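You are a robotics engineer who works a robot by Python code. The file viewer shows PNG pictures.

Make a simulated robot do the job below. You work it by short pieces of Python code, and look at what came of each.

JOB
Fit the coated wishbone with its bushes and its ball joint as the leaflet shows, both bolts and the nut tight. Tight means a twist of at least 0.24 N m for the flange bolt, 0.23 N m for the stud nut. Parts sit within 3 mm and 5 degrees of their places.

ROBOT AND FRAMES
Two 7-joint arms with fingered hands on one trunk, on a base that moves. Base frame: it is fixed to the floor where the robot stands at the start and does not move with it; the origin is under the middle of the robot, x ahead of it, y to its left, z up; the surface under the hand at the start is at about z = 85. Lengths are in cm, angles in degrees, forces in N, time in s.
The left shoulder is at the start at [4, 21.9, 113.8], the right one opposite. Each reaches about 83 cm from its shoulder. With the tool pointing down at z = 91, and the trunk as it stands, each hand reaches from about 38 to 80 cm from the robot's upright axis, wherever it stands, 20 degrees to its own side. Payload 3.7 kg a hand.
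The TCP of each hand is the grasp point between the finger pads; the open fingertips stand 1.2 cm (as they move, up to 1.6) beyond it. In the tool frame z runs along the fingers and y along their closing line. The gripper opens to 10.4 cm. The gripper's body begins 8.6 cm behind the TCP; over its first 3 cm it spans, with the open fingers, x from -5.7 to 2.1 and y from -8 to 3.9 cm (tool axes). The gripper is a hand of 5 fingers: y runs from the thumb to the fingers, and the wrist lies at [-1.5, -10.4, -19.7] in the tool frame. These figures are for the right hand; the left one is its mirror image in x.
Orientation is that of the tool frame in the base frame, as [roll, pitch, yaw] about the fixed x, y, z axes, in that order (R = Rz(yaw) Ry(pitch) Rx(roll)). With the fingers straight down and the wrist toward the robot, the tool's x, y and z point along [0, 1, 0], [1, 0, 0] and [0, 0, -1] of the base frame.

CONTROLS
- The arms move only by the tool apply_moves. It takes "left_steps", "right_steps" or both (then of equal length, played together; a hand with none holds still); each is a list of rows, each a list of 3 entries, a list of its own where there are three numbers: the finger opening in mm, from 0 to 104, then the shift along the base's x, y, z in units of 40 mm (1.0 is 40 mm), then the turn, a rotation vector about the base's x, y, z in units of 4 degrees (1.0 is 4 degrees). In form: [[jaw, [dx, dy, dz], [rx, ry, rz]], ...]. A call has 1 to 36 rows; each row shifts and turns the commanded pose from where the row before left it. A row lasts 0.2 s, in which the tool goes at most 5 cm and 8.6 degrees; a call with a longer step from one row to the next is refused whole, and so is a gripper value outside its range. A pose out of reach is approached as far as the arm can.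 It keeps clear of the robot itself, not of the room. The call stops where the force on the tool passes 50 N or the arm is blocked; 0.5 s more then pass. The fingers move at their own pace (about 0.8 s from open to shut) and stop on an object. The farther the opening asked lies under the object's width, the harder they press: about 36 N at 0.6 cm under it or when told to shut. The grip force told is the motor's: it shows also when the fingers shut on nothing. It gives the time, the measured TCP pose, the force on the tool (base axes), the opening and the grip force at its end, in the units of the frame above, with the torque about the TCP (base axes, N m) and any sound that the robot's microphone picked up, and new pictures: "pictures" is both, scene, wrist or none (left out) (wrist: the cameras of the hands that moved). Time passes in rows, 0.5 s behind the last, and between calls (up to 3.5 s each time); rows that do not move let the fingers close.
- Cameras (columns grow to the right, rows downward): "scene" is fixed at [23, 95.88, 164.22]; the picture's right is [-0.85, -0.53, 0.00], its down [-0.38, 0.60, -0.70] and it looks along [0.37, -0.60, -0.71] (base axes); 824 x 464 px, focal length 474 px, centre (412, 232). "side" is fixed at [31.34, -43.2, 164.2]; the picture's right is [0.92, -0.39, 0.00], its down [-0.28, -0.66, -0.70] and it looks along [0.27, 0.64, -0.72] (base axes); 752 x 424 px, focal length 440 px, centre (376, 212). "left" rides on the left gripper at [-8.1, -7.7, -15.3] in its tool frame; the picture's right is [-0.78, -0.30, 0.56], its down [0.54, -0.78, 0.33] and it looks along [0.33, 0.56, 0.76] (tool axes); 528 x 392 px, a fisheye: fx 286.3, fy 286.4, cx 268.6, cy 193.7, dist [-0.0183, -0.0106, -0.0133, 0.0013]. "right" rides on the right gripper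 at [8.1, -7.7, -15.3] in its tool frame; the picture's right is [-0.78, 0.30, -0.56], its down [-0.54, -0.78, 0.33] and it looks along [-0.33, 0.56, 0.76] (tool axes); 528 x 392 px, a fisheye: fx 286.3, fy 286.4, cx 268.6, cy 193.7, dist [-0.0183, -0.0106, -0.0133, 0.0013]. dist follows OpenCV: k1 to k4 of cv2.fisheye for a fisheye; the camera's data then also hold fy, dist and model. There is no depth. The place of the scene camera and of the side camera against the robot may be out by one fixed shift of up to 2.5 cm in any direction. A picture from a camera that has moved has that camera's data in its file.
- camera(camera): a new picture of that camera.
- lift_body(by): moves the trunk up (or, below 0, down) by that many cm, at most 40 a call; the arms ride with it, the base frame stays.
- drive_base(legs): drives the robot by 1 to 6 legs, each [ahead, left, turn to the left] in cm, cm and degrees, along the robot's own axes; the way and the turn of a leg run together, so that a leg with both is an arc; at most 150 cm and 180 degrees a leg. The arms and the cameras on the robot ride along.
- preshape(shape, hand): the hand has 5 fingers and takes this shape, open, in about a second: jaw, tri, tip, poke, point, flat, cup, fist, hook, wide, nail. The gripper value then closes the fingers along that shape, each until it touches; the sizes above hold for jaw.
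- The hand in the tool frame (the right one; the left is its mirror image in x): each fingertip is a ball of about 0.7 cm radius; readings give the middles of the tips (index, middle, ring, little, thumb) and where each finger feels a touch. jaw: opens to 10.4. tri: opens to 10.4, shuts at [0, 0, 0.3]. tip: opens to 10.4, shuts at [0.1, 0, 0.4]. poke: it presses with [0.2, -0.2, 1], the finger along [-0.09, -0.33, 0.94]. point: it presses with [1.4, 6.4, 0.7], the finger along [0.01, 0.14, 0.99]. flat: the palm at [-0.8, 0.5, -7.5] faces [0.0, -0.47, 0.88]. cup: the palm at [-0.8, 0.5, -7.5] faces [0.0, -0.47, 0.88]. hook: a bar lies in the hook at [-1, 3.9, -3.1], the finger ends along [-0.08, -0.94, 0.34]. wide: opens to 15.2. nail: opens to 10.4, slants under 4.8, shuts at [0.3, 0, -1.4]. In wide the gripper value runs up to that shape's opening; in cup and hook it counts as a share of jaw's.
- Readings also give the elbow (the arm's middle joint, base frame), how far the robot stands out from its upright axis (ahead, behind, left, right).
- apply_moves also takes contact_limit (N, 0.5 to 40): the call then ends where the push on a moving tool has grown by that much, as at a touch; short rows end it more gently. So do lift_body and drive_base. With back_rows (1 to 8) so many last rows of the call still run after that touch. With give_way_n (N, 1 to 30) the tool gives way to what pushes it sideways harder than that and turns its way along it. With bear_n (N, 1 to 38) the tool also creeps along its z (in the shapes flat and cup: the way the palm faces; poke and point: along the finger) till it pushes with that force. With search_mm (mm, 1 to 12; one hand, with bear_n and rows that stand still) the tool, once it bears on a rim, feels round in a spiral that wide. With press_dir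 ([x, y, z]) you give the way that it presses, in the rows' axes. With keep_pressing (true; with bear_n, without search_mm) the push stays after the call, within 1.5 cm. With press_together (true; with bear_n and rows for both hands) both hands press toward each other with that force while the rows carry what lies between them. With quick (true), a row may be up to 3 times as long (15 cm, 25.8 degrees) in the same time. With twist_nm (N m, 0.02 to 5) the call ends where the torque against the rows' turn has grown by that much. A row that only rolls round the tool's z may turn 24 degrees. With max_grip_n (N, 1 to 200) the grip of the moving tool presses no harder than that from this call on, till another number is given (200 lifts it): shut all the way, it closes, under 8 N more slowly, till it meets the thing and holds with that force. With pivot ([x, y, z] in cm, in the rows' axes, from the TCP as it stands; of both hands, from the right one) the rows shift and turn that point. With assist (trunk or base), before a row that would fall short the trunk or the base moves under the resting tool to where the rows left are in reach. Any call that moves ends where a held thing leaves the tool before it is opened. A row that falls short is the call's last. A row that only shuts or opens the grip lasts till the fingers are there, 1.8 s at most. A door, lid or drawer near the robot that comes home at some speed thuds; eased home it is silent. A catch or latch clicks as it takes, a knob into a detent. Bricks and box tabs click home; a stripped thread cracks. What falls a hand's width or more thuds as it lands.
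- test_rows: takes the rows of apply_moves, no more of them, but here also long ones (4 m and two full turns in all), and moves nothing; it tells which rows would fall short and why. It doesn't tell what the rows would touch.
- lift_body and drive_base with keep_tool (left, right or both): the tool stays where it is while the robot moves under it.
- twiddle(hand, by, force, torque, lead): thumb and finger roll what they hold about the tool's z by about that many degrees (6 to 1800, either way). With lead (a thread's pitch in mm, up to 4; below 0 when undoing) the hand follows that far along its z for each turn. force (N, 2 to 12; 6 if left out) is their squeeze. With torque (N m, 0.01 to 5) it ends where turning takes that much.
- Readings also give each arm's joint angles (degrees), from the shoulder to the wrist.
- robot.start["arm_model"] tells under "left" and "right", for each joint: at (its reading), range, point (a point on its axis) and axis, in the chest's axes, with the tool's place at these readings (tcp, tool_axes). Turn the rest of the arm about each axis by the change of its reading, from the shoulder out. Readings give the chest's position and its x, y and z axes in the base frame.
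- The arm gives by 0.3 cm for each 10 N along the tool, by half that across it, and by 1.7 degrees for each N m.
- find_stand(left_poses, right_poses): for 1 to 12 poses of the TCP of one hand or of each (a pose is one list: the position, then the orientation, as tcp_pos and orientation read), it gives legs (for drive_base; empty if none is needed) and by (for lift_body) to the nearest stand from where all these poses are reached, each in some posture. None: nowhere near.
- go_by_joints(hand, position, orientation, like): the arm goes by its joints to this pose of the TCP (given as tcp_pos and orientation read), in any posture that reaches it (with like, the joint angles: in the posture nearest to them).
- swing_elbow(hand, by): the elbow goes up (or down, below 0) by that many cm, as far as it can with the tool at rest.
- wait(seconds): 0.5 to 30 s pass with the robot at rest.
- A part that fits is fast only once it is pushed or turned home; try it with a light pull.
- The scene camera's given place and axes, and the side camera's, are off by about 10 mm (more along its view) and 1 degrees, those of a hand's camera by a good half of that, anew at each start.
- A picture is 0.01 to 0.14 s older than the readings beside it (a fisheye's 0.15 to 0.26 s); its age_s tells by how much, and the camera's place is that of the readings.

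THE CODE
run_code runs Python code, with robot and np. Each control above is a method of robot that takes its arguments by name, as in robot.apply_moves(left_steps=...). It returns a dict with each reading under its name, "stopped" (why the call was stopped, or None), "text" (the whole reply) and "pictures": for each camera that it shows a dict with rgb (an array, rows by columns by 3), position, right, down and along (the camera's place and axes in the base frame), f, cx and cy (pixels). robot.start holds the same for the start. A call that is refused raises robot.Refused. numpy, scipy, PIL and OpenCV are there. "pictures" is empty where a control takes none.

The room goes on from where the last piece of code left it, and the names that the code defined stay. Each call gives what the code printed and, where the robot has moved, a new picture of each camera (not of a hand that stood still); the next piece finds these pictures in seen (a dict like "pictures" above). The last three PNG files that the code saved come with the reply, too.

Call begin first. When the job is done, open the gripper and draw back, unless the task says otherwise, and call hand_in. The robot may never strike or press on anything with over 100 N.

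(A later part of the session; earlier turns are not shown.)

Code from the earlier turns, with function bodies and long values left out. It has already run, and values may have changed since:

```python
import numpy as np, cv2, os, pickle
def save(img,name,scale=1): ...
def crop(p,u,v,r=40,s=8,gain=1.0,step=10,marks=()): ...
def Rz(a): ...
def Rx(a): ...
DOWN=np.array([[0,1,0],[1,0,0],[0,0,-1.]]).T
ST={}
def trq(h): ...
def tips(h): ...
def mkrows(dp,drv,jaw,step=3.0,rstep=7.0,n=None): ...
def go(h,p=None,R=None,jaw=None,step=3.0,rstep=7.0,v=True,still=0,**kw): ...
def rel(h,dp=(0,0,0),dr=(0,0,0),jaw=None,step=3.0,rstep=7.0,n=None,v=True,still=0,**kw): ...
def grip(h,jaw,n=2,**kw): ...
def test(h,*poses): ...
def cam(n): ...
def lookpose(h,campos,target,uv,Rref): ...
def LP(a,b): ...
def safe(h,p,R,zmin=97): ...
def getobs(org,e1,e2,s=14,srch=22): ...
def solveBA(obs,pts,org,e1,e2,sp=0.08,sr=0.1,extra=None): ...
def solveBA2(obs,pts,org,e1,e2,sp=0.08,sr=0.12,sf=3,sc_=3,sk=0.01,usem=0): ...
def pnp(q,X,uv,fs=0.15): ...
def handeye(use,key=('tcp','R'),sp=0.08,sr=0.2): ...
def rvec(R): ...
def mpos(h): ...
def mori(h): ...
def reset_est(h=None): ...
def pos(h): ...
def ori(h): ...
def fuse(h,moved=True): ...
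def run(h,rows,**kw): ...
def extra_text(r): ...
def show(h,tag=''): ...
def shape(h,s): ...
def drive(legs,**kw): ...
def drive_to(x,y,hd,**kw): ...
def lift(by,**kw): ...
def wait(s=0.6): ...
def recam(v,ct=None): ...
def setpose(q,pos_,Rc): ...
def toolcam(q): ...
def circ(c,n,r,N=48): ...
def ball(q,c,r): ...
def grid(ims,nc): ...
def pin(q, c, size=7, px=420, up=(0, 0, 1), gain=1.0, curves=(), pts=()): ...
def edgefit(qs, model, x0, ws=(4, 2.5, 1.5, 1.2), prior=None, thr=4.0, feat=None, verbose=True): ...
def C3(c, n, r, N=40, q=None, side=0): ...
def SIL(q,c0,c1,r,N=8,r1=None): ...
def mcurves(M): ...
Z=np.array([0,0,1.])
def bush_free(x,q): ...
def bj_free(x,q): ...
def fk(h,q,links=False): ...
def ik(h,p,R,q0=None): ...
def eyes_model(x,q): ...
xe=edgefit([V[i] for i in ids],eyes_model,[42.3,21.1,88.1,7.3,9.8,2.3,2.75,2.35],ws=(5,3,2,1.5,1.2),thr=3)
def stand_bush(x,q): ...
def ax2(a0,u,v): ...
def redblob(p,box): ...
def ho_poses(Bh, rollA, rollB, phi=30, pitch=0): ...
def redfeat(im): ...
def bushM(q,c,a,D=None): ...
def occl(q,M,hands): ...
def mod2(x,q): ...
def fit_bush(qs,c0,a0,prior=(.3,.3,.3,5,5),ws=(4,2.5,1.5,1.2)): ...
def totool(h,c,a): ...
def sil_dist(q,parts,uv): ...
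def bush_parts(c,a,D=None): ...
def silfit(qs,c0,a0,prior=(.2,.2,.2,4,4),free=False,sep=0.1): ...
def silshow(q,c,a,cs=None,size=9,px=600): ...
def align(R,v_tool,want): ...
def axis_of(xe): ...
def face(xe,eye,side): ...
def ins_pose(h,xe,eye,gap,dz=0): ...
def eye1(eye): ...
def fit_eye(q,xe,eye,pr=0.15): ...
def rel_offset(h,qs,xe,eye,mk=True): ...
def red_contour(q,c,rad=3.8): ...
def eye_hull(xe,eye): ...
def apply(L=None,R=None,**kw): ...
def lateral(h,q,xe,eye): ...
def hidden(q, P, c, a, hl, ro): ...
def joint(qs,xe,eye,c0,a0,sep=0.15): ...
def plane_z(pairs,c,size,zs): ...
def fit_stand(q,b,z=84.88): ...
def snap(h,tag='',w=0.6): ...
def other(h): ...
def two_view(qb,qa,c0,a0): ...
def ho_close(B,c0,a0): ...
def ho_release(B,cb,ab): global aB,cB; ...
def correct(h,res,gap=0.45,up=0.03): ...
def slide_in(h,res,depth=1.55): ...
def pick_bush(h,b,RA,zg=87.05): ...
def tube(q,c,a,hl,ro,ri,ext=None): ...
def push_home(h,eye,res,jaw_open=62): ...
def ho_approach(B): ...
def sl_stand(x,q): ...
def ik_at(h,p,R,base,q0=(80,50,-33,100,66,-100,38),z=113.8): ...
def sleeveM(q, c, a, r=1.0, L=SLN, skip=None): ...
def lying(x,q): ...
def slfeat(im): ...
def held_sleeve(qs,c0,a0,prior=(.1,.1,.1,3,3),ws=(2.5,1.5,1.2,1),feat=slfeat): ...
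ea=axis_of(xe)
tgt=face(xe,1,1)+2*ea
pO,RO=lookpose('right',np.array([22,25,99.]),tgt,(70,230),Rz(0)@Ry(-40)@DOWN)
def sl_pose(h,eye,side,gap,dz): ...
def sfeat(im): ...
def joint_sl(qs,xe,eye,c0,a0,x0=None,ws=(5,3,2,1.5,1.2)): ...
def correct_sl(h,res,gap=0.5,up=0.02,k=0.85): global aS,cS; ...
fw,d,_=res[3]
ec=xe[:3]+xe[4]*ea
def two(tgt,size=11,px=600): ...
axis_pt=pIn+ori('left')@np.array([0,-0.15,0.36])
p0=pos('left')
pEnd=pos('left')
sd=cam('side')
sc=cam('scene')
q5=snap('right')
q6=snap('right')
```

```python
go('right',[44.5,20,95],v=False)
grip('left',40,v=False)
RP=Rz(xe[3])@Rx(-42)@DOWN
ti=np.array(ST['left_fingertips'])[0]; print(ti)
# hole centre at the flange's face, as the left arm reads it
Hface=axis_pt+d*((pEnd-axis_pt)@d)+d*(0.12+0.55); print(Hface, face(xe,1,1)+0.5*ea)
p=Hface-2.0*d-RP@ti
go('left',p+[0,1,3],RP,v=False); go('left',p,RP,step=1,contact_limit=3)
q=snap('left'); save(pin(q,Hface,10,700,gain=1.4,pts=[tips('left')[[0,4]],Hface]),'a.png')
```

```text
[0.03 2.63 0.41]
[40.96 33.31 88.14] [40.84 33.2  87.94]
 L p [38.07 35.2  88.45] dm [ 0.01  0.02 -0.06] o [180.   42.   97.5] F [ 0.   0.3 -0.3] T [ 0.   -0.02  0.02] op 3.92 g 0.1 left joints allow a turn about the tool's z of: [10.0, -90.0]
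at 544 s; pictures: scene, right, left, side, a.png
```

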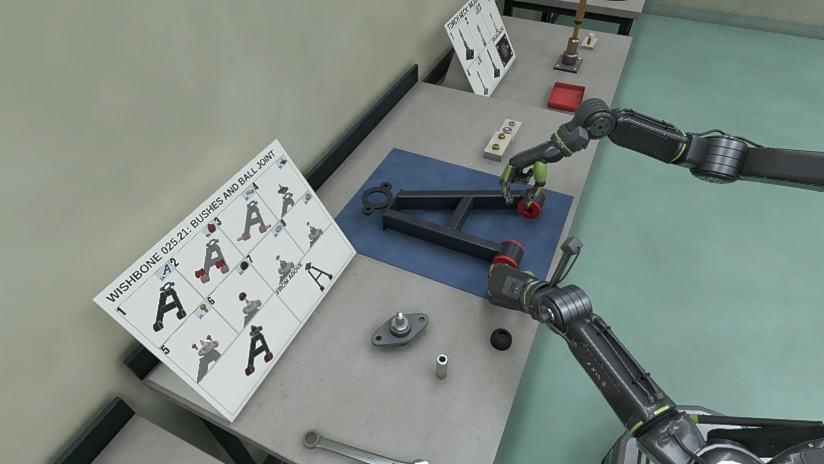

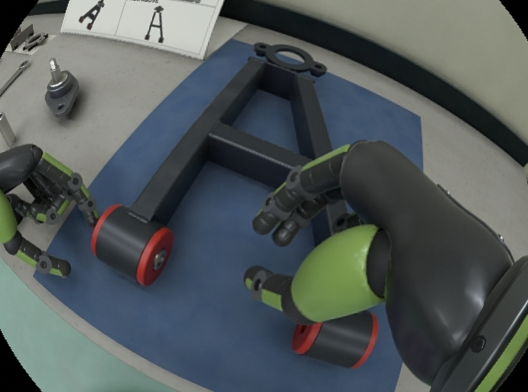

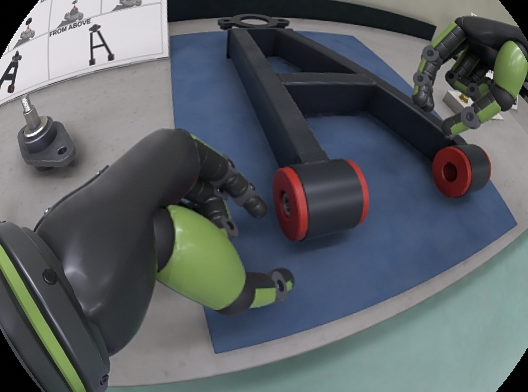

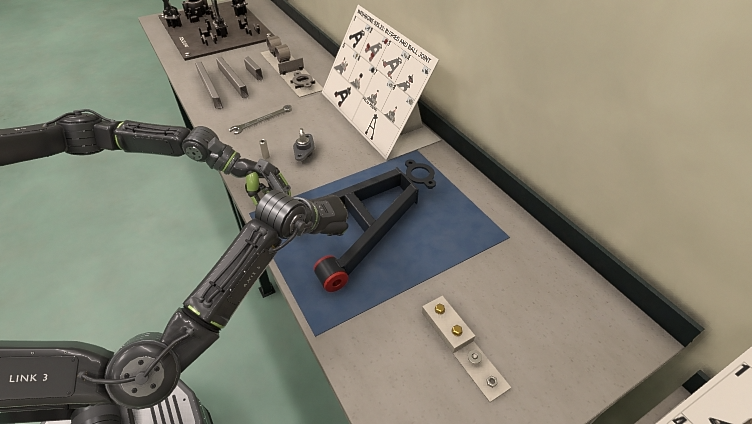

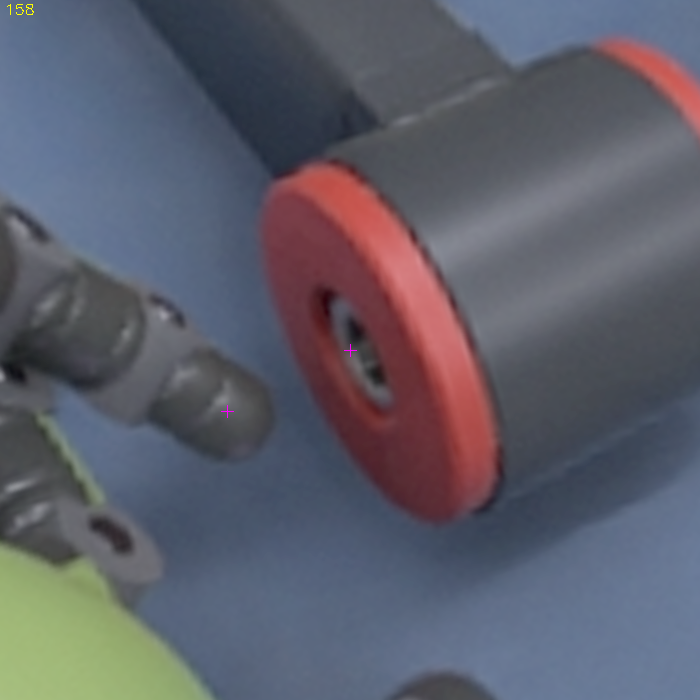

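```python
ims=[pin(snap('right'),face(xe,1,-1)-0.5*ea,5,400,gain=1.4)]
rel('left',1.3*d-0.05*fw,n=4,contact_limit=4)
for k in range(3):
    r=rel('left',0.3*d,n=4,contact_limit=5.5)
    ims.append(pin(snap('right'),face(xe,1,-1)-0.5*ea,5,400,gain=1.4)); print(ST.get('left_mean force'),ST.get('left_touch'))
    if r['stopped']: break
q=snap('left',w=0); save(grid(ims,4),'a.png'); save(pin(q,Hface,8,600,gain=1.4),'b.png')
```

```text
L p [38.18 33.9  88.43] dm [ 0.01 -0.05 -0.11] o [-180.    42.    97.6] F [ 0.8 -0.3  0.3] T [0.02 0.04 0.02] op 3.92 g 0.0 left joints allow a turn about the tool's z of: [10.0, -90.0]
 L p [38.25 33.61 88.43] dm [0.14 0.04 0.02] o [-180.    42.    97.6] F [ 0.5 -0.1  0.8] T [-0.01 -0.02 -0.02] op 3.92 g 0.1 left joints allow a turn about the tool's z of: [10.0, -90.0]
[0.12, 0.27, -0.41] [[-0.9, 0.8, 0.41], [0.98, 0.77, 0.33], None, None, [-0.06, -1.1, 0.4]]
 L p [38.29 33.3  88.42] dm [ 0.04 -0.06 -0.05] o [-180.    42.    97.6] F [ 0.5  0.5 -0.3] T [0.   0.01 0.  ] op 3.92 g 0.1 left_touch: [[-0.57, 3.19, 0.29], -, -, -, -] | left joints allow a turn about the tool's z of: [10.0, -90.0]
[0.1, 0.09, -0.05] [[-0.44, 3.26, 0.57], None, None, None, None]
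 L p [38.34 33.03 88.42] dm [ 0.05  0.16 -0.01] o [-179.9   42.    97.7] F [-0.2  2.5  0.2] T [ 0.   -0.05  0.06] op 3.65 g 0.0 left_touch: [[-0.53, 3.35, 0.08], -, -, -, -] | left joints allow a turn about the tool's z of: [10.0, -90.0]
[-0.95, 2.1, -0.04] [[-0.63, 3.36, -0.24], None, None, None, None]
at 551 s; pictures: scene, left, side, a.png, b.png
```

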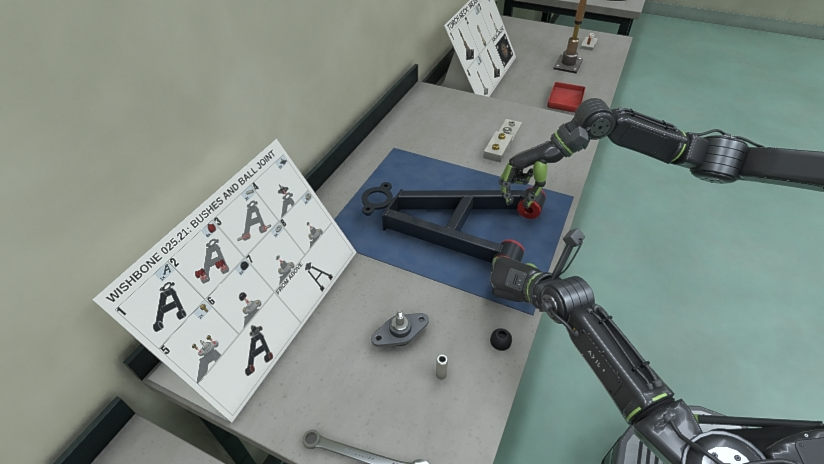

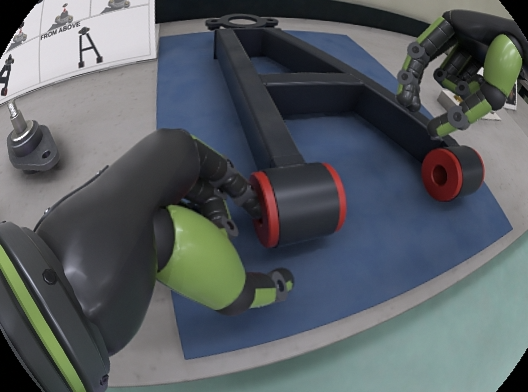

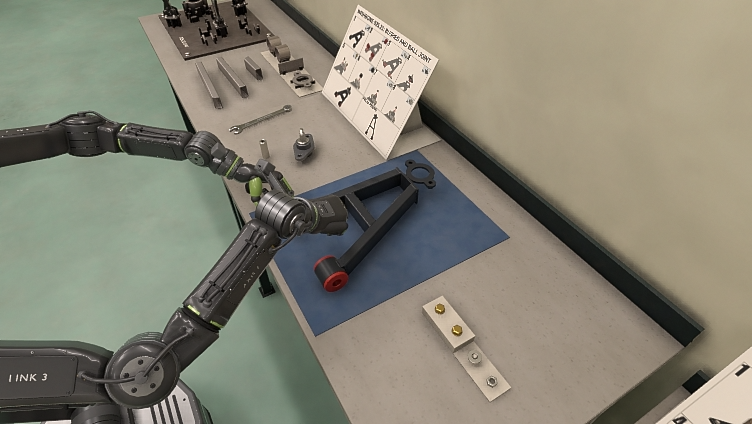

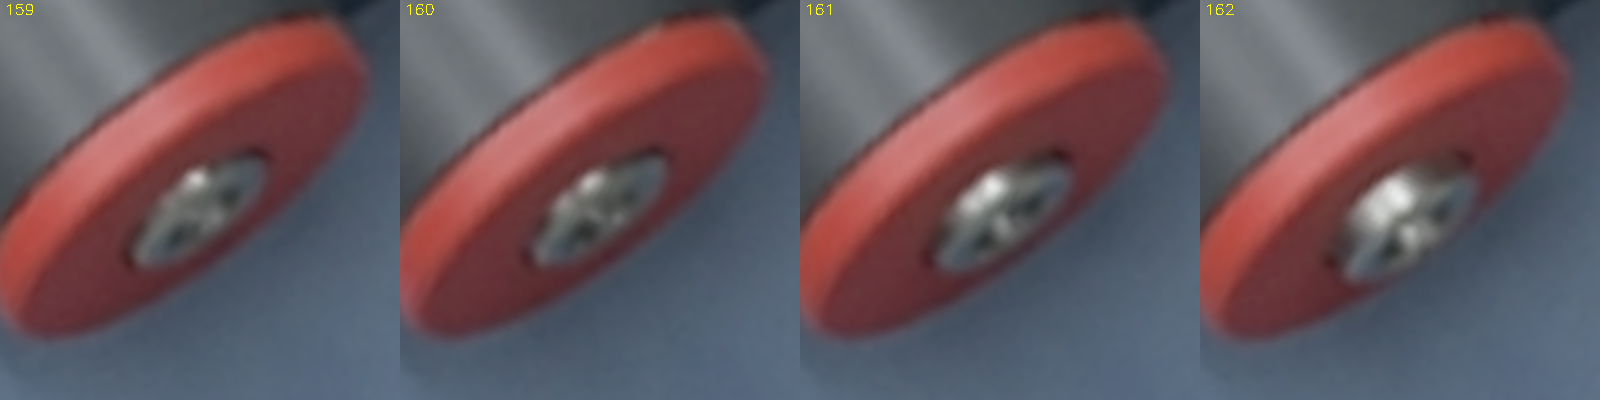

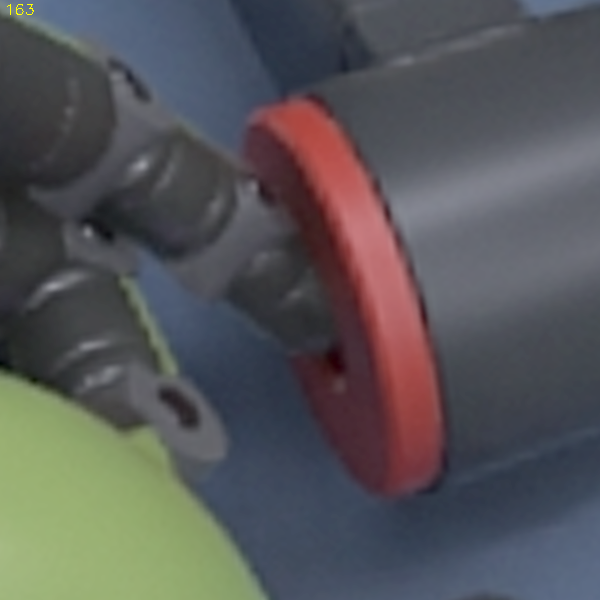

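```python
def upd(r):
    if 'left_tcp_pos' in r:
        for k in [k for k in ST if 'touch' in k or 'mean force' in k]: del ST[k]
    for k,v in r.items():
        if k!='pictures': ST[k]=v
    return r
rel('left',-2.5*d,n=4,v=False)
grip('left',0,n=3,max_grip_n=3,v=False)
RP=Rz(xe[3])@Rx(-20)@DOWN
go('left',pEnd-2*d,RP,step=1.5,v=False); go('left',pEnd-0.2*d,RP,step=0.4,contact_limit=3)
go('right',[44.5,20,98],v=False); shape('right','tip'); grip('right',0,n=3,max_grip_n=3,v=False); print(ST['right_fingertips'])
RPr=Rz(xe[3])@Rx(20)@DOWN; tm=np.array(ST['right_fingertips'])[[0,4]].mean(0)
Hin=face(xe,1,-1)-0.5*ea+0.2*Z
p=Hin-2.2*ea-RPr@tm
go('right',p+[0,-1,4],RPr,v=False); go('right',p,RPr,step=1,contact_limit=3)
q,q4=two(ec,13,700)
```

```text
L p [40.96 34.16 88.36] dm [ 0.04 -0.1  -0.05] o [-180.    20.    97.4] F [ 0.2 -0.5  1.1] T [ 0.   -0.02  0.01] op 0.0 g 2.6 left joints allow a turn about the tool's z of: [60.0, -60.0]
right tip 10.1 [[0.03, 5.71, 0.27], [-0.91, -0.47, -4.28], [-2.47, -0.71, -5.65], [-3.65, -0.8, -6.21], [0.03, -5.93, 0.21]] None
[[0.23, 0.32, 0.45], [-0.86, -0.23, -5.12], [-2.41, -0.66, -5.94], [-3.64, -0.82, -6.51], [-0.01, -0.78, 0.23]]
 R p [42.09 25.43 88.41] dm [-0.04 -0.   -0.05] o [-180.   -20.    97.6] F [ 0.  -0.3  0.5] T [-0.01  0.   -0.01] op 0.0 g 2.9 right joints allow a turn about the tool's z of: [70.0, -60.0]
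at 569 s; pictures: scene, right, left, side, a.png
```

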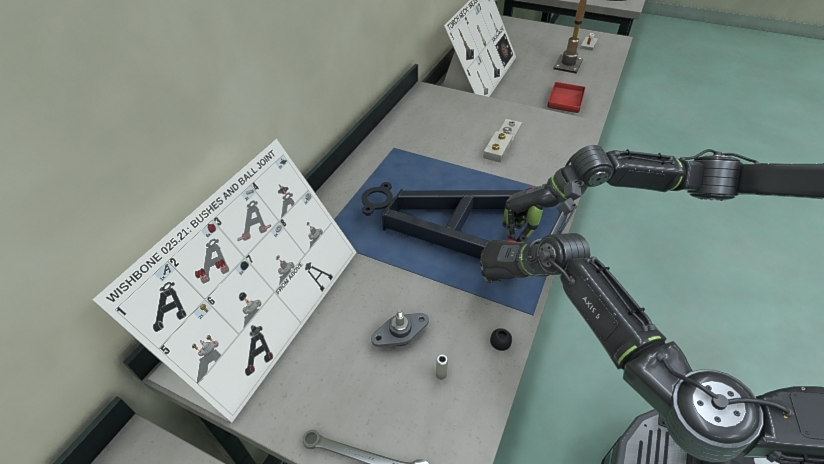

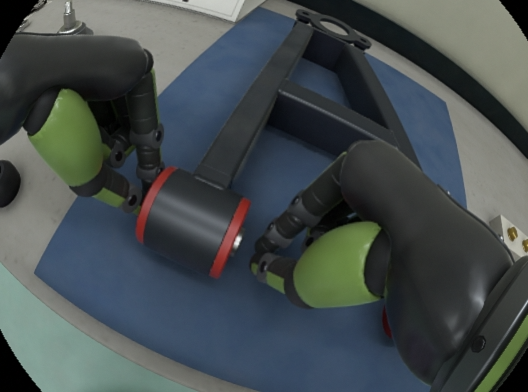

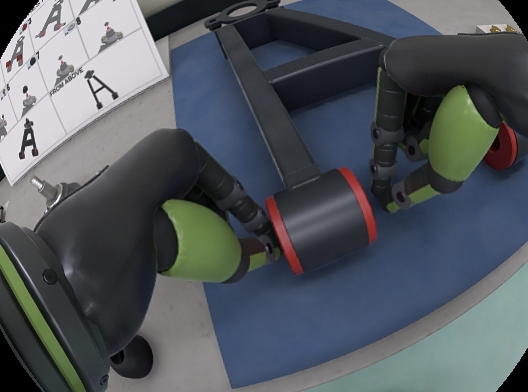

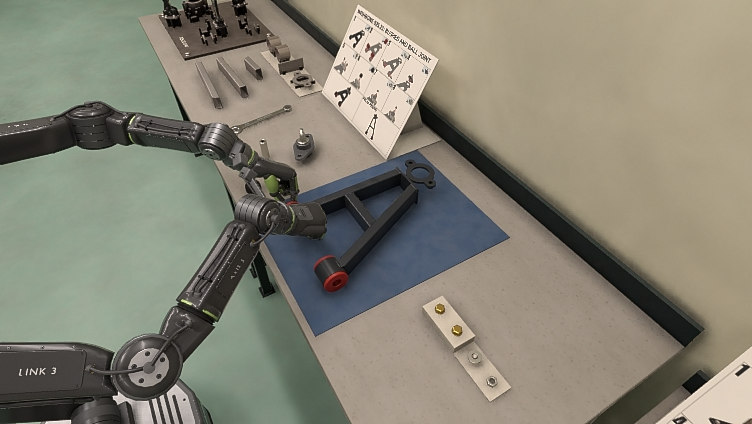

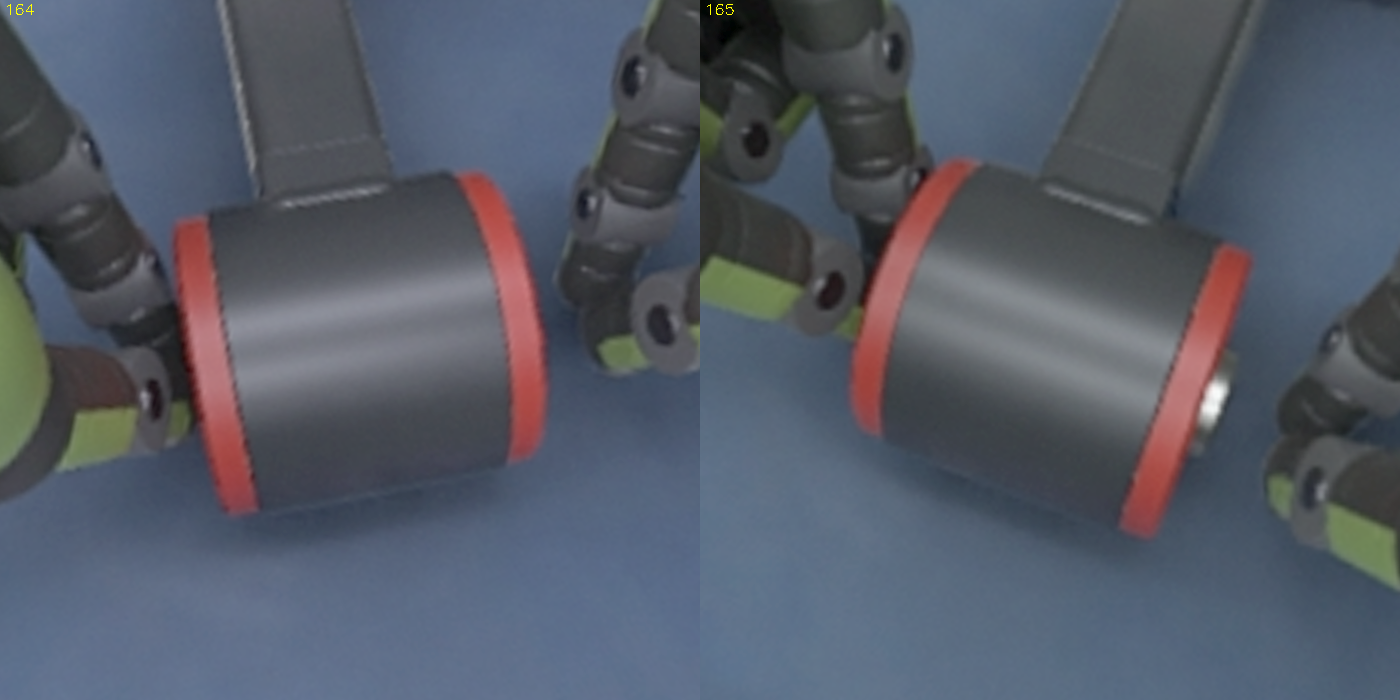

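```python
rel('right',0.15*fw+0.7*ea,n=2,v=False,contact_limit=3)
p0=pos('right'); r=rel('right',1.5*ea,n=18,contact_limit=7); print('went',(pos('right')-p0)@ea)
q,q4=two(ec,13,700); show('left'); show('right')
```

```text
R p [42.05 26.96 88.4 ] dm [0.03 0.   0.05] o [-180.   -20.    97.6] F [ 0.7 -2.9  0. ] T [-0.03  0.    0.03] op 0.0 g 3.0 right joints allow a turn about the tool's z of: [70.0, -60.0] | stopped in row 17 (right hand): the force on the tool changed by as much as was asked; the commanded pose now lies on the row's line, as far along as the tool got
went 0.8117001009990675
 L p [40.96 34.16 88.36] dm [-0.05  0.06  0.01] o [-180.    20.    97.4] F [-0.3  0.8  0.1] T [-0.03  0.02 -0.03] op 0.0 g 2.7 left_mean force: [-0.09, 0.96, 0.11] | right_mean force: [0.37, -3.2, 0.58]
 R p [42.05 26.96 88.4 ] dm [0.03 0.   0.05] o [-180.   -20.    97.6] F [ 0.2 -1.   1.2] T [0.03 0.03 0.  ] op 0.0 g 3.2 left_mean force: [-0.09, 0.96, 0.11] | right_mean force: [0.37, -3.2, 0.58]
at 574 s; pictures: scene, right, side, a.png
```

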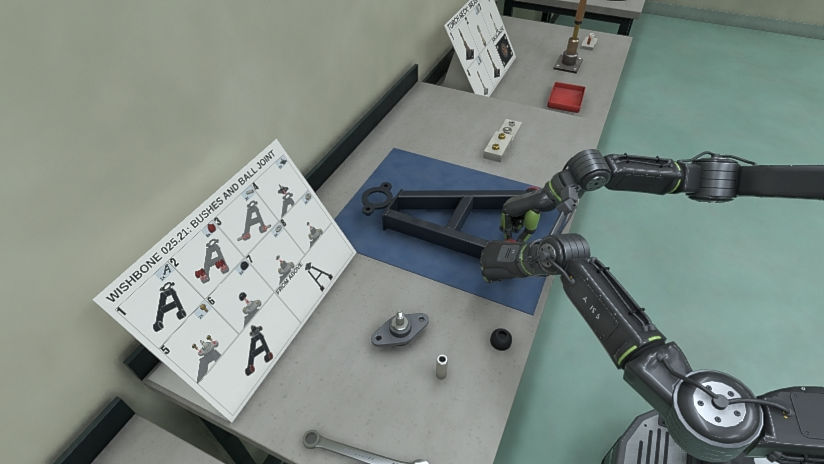

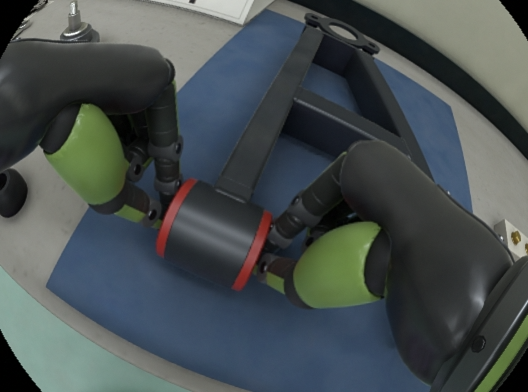

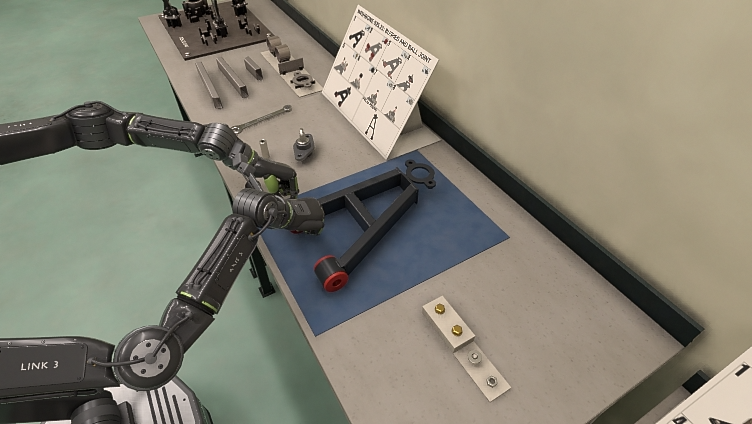

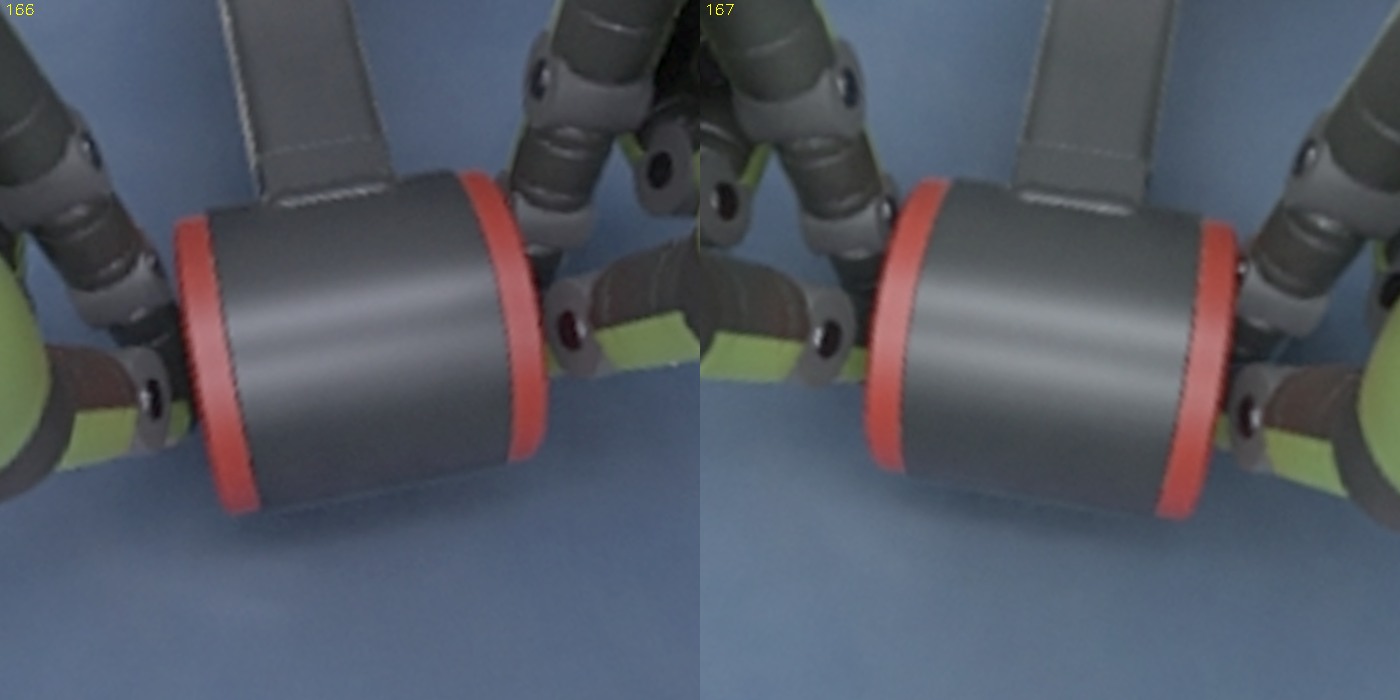

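```python
p0=pos('left'); r=rel('left',0.35*d,n=8,contact_limit=8); print('went',(pos('left')-p0)@d)
wait(1); show('left')
apply(L=mkrows(-1.0*d,[0,0,0],0,n=3),R=mkrows(-1.0*ea,[0,0,0],0,n=3)); print(extra_text(ST))
apply(L=mkrows(-6*d+2*Z,[0,0,0],0),R=mkrows(-5*ea+3.9*Z,[0,0,0],0))
q=snap('left'); q4=snap('right',w=0)
save(grid([pin(q,face(xe,1,1),7,600,gain=1.4),pin(q4,face(xe,1,-1),7,600,gain=1.4)],2),'a.png')
```

```text
L p [41.01 33.86 88.36] dm [0.01 0.23 0.01] o [-180.    20.    97.4] F [-1.3  2.2 -0.3] T [0.   0.02 0.01] op 0.0 g 2.9 left joints allow a turn about the tool's z of: [60.0, -60.0]
went 0.3048905349971027
 L p [41.01 33.86 88.36] dm [-0.02  0.22  0.01] o [-180.    20.    97.4] F [-0.9  3.4  0.6] T [0.07 0.   0.02] op 0.0 g 3.1 left_mean force: [-0.21, 3.18, 0.31] | right_mean force: [0.1, -3.12, 0.82]
left joints allow a turn about the tool's z of: [60.0, -60.0] | right joints allow a turn about the tool's z of: [70.0, -60.0]
at 580 s; pictures: scene, right, left, side, a.png
```

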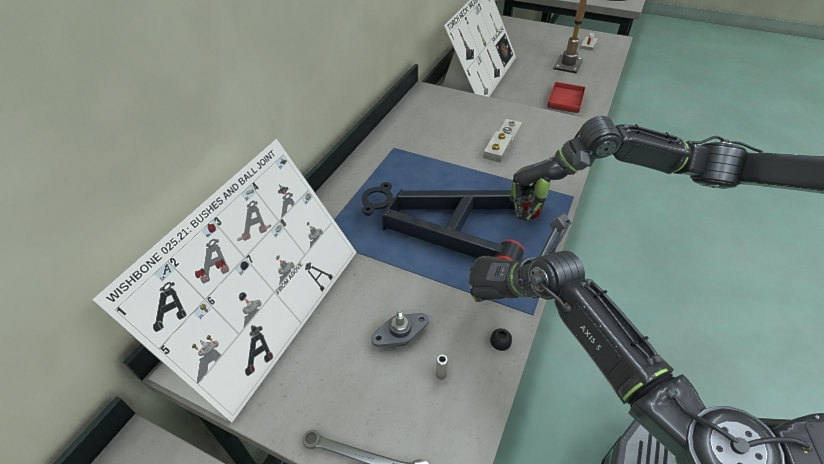

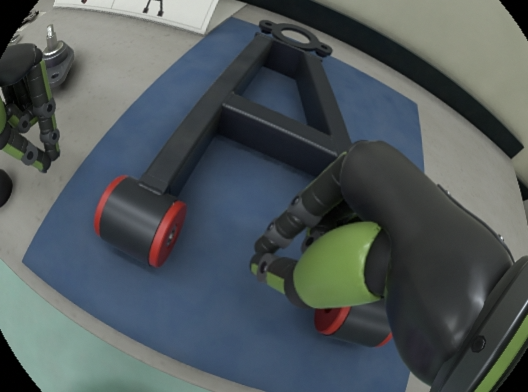

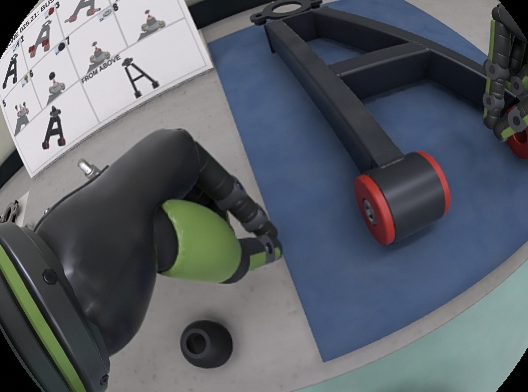

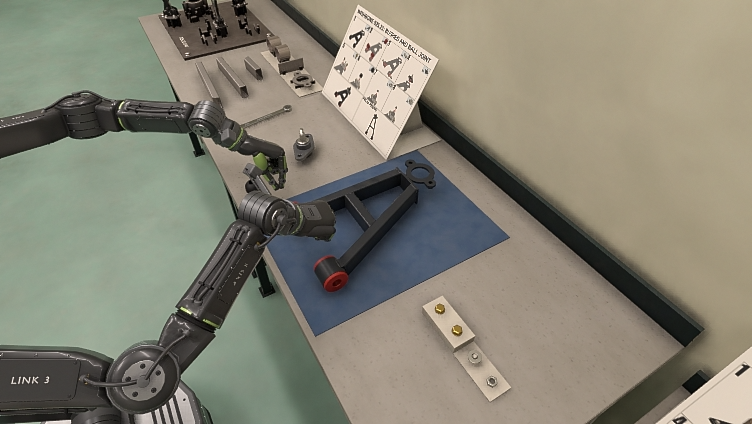

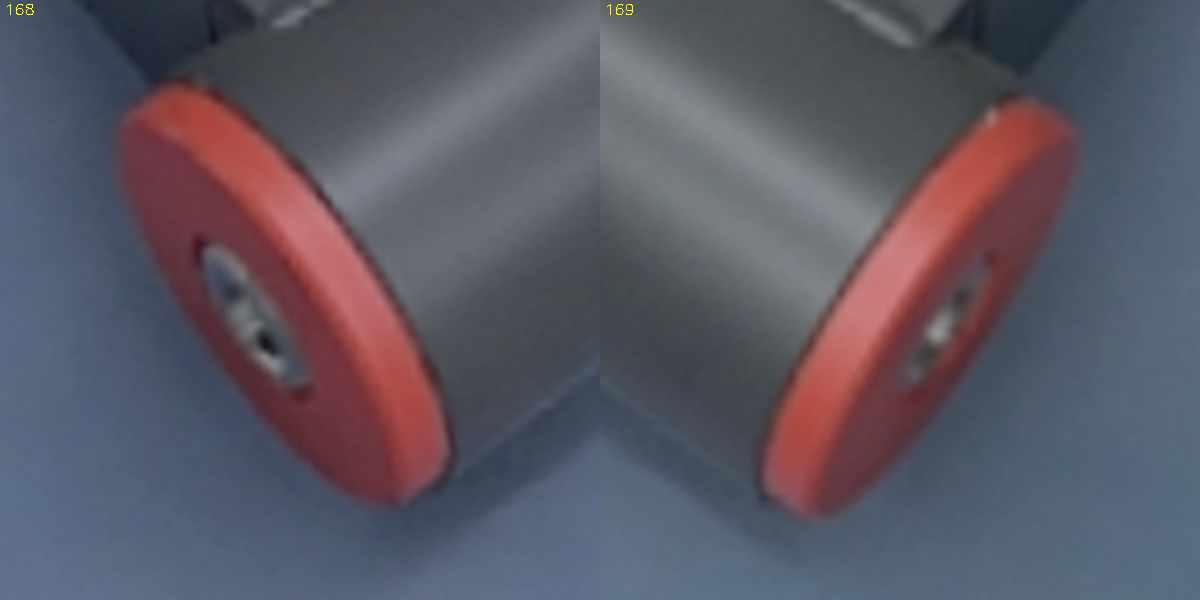

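```python
import os
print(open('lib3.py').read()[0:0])
r=apply(L=mkrows([0,1.5,12],[0,0,0],0,n=5),R=mkrows([0,0,12],[0,0,0],0,n=5)); show('left'); show('right')
s=cam('scene'); d=cam('side')
save(s['rgb'],'a.png',1.6); save(d['rgb'],'b.png',1.6)
```

```text
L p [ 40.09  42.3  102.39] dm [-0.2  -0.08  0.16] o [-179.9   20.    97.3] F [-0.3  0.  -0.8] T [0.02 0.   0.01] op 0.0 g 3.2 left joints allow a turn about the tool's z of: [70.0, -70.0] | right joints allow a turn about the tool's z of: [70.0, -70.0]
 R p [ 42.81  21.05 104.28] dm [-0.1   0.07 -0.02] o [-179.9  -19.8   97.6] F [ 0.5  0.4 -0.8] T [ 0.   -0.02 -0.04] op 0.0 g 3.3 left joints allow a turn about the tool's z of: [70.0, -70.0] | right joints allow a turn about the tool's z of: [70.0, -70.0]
at 582 s; pictures: scene, right, left, side, a.png, b.png
```

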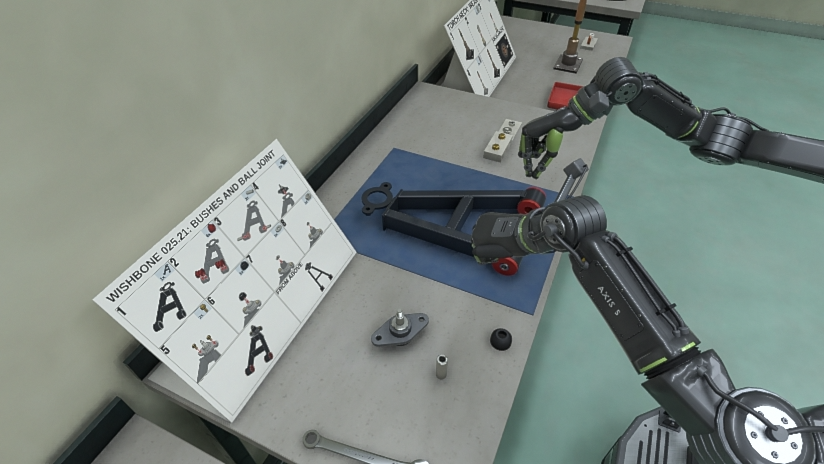

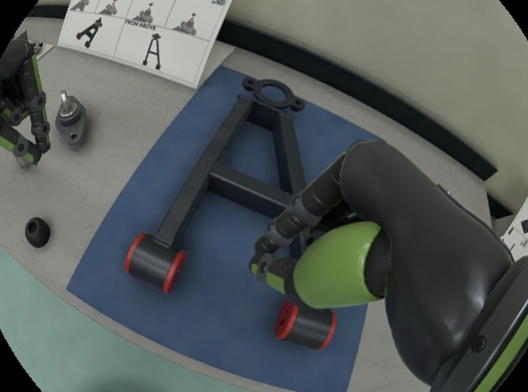

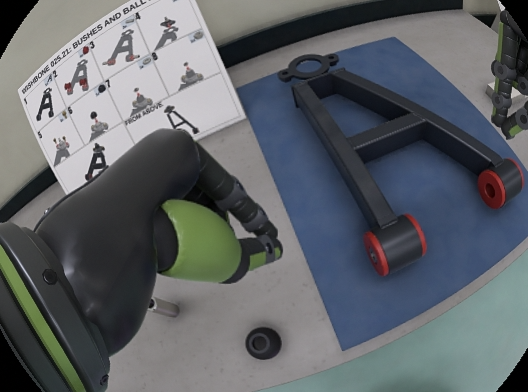

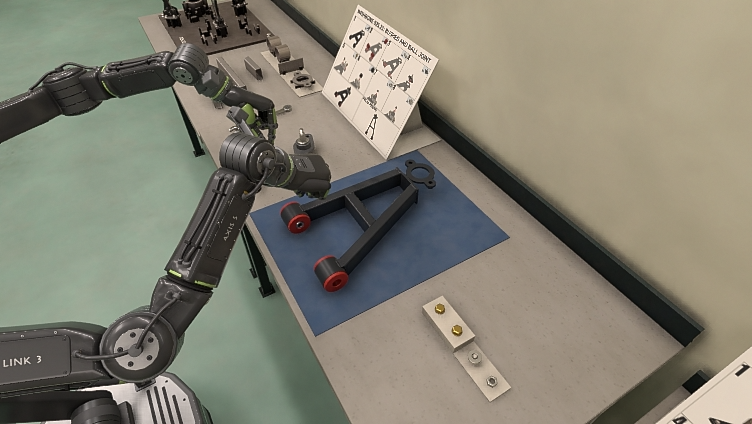

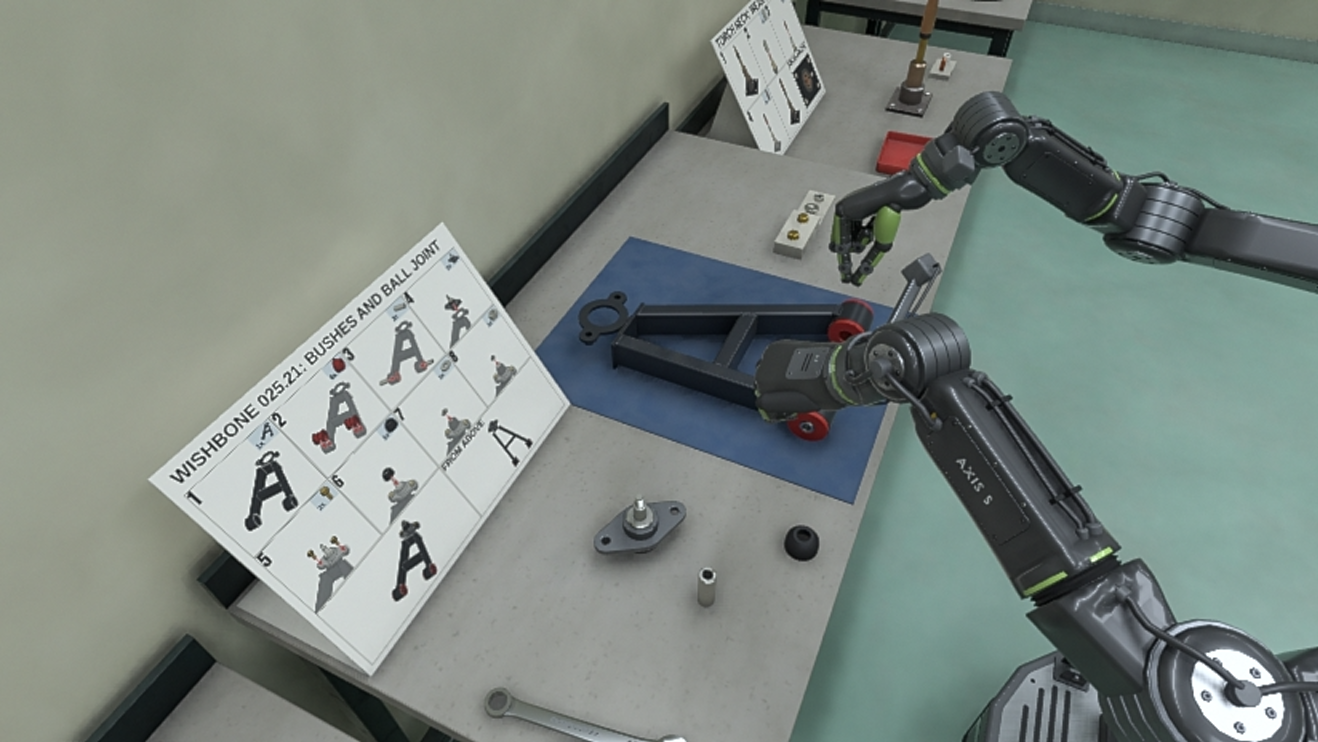

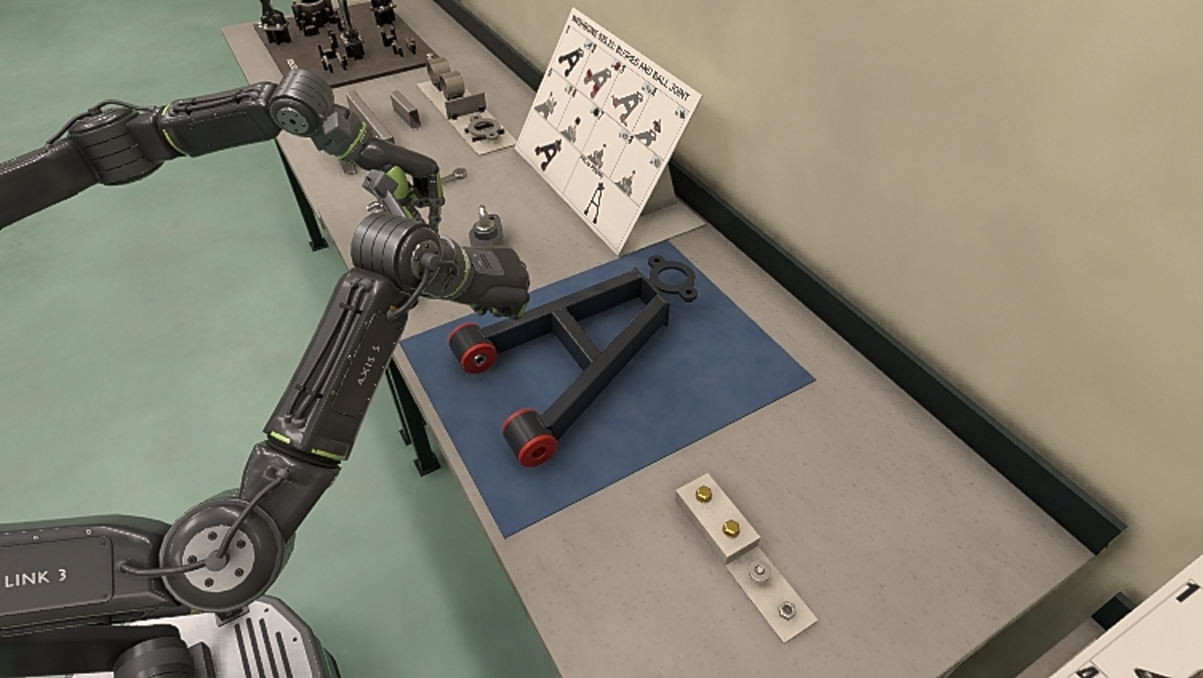

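```python
shape('left','tri')
RA=Rz(15)@DOWN
S2=np.array([40.64,59.95,0])
print(ik('left',S2+[0,0,90],RA))
go('left',[38,54,102],Rz(15)@Rx(-10)@DOWN,jaw=50,max_grip_n=10)
qa=snap('left')
go('left',S2+[0,0,96.5],RA,jaw=50)
qb=snap('left')
import inspect
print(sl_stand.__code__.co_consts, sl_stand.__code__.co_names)
ims=[pin(q,S2+[0,0,87.7],9,500,curves=mcurves(sleeveM(q,S2+[0,0,84.88],[0,0,1],1.0,5.6))) for q in (qa,qb)]
save(grid(ims,2),'a.png')
```

```text
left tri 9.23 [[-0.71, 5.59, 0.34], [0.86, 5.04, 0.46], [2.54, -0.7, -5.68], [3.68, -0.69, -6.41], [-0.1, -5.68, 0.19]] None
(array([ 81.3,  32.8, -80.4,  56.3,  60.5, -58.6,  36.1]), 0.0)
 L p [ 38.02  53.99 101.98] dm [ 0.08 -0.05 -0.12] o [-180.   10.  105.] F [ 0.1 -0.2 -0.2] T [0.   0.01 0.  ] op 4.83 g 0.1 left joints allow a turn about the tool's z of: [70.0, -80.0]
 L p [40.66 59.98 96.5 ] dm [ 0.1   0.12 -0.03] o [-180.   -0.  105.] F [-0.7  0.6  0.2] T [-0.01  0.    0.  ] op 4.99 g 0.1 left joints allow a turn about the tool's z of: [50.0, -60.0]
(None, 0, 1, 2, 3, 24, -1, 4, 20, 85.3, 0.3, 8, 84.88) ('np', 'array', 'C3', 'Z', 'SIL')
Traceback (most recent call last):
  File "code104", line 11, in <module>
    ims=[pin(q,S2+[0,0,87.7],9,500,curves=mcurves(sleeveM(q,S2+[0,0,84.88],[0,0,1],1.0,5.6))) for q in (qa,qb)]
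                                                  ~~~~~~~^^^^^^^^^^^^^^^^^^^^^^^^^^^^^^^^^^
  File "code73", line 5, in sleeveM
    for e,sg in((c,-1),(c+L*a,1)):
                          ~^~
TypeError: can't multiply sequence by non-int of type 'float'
at 587 s; pictures: scene, left, side
```

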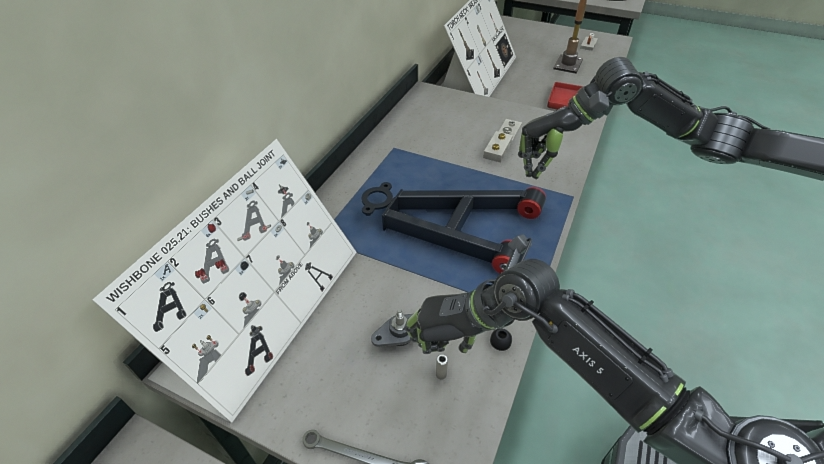

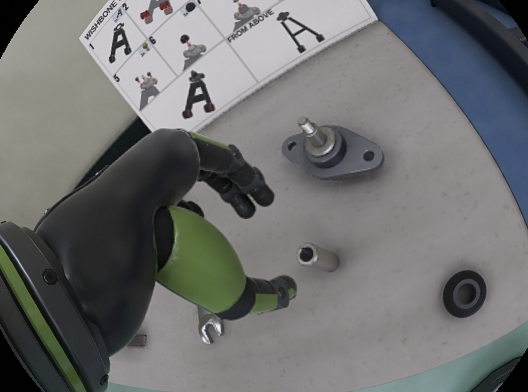

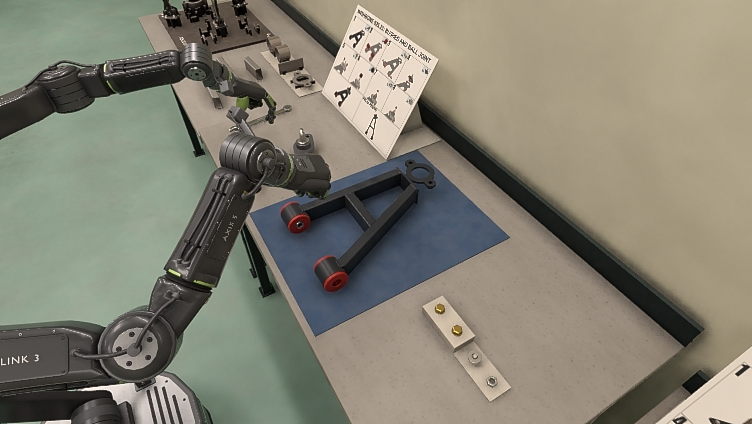

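```python
def ss(x,q): return sleeveM(q,np.array([x[0],x[1],x[2]]),Z,1.0,5.6)
ims=[]
for q in (qa,qb):
    x=edgefit([q],ss,[40.64,59.95,84.9],prior=(1,1,0.02),ws=(6,4,2.5,1.5,1.2),feat=slfeat)
    ims.append(pin(q,S2+[0,0,87.7],9,500,curves=mcurves(ss(x,q))))
xs=edgefit([qa,qb],ss,x,prior=(1,1,0.2),ws=(4,2.5,1.5,1.2),feat=slfeat)
save(grid(ims,2),'a.png'); print(ST['left_fingertips'])
```

```text
fit [40.78 60.11 84.9 ] n [45] med 0.11
fit [40.62 59.93 84.9 ] n [56] med 0.19
fit [40.63 59.94 84.88] n [42, 56] med 0.16
[[-0.95, 3.27, 0.44], [0.9, 3.23, 0.4], [2.49, -0.7, -5.5], [3.69, -0.78, -6.25], [0.05, -3.33, 0.31]]
at 587 s; pictures: a.png
```

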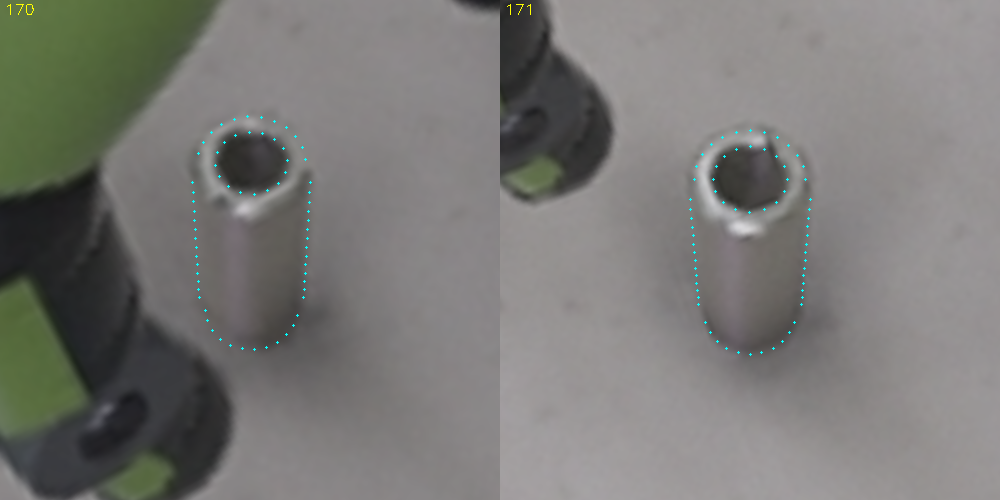

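```python
pg=np.array([40.63,59.94,89.8])-RA[:,1]*0.13
go('left',pg+[0,0,3],RA,jaw=38)
r=go('left',pg,RA,jaw=38,step=0.8,contact_limit=3)
q=snap('left')
x=edgefit([q],ss,xs,prior=(1,1,0.02),ws=(4,2.5,1.5,1.2),feat=slfeat)
print(totool('left',np.array([x[0],x[1],90.5]),Z))
if not r['stopped'] and np.linalg.norm(x[:2]-xs[:2])<0.3:
    grip('left',0,n=3,max_grip_n=5); print(ST['left_fingertips'])
    grip('left',0,n=3,max_grip_n=9); print(ST['left_fingertips'])
q2=snap('left')
save(grid([pin(k,S2+[0,0,88.7],10,500) for k in (q,q2)],2),'a.png')
```

```text
L p [40.53 59.9  92.8 ] dm [ 0.15 -0.01 -0.03] o [-180.   -0.  105.] F [ 0.   0.4 -0.4] T [ 0.01 -0.02  0.02] op 3.89 g 0.2 left joints allow a turn about the tool's z of: [50.0, -60.0]
 L p [40.51 59.9  89.83] dm [ 0.05 -0.03  0.12] o [-180.   -0.  105.] F [ 0.7 -0.1  0.2] T [0.02 0.   0.  ] op 3.79 g 0.1 left joints allow a turn about the tool's z of: [50.0, -60.0]
fit [40.63 60.   84.89] n [63] med 0.36
(array([ 0.07,  0.14, -0.68]), array([ 0., -0., -1.]))
 L p [40.51 59.9  89.83] dm [ 0.05 -0.04  0.13] o [-180.   -0.  105.] F [-0.3 -0.2 -0.6] T [ 0.02  0.   -0.01] op 1.35 g 4.1 left_mean force: [0.14, -0.05, 0.09] | left_touch: [[-0.68, 0.53, 0.37], [0.52, 0.59, 0.44], -, -, [0.06, -1.17, 0.2]] | right_mean force: [0.14, 0.02, -0.02] | left joints allow a turn about the tool's z of: [50.0, -60.0]
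[[-0.91, 1.15, 0.39], [0.88, 1.06, 0.4], [2.48, -0.67, -5.97], [3.62, -0.78, -6.71], [0.08, -1.81, 0.25]]
 L p [40.51 59.9  89.83] dm [ 0.06 -0.05  0.13] o [-180.   -0.  105.] F [ 0.4 -0.4  0.3] T [-0.03 -0.01  0.  ] op 1.14 g 8.8 left_mean force: [0.0, -0.15, 0.15] | left_touch: [[-0.62, 0.6, 0.36], [0.64, 0.68, 0.31], -, -, [0.14, -1.11, 0.33]] | right_mean force: [0.06, 0.17, 0.16] | left joints allow a turn about the tool's z of: [50.0, -60.0]
[[-0.86, 0.92, 0.38], [0.9, 1.03, 0.33], [2.49, -0.43, -6.55], [3.77, -0.58, -7.1], [0.06, -1.68, 0.25]]
at 594 s; pictures: scene, left, side, a.png
```

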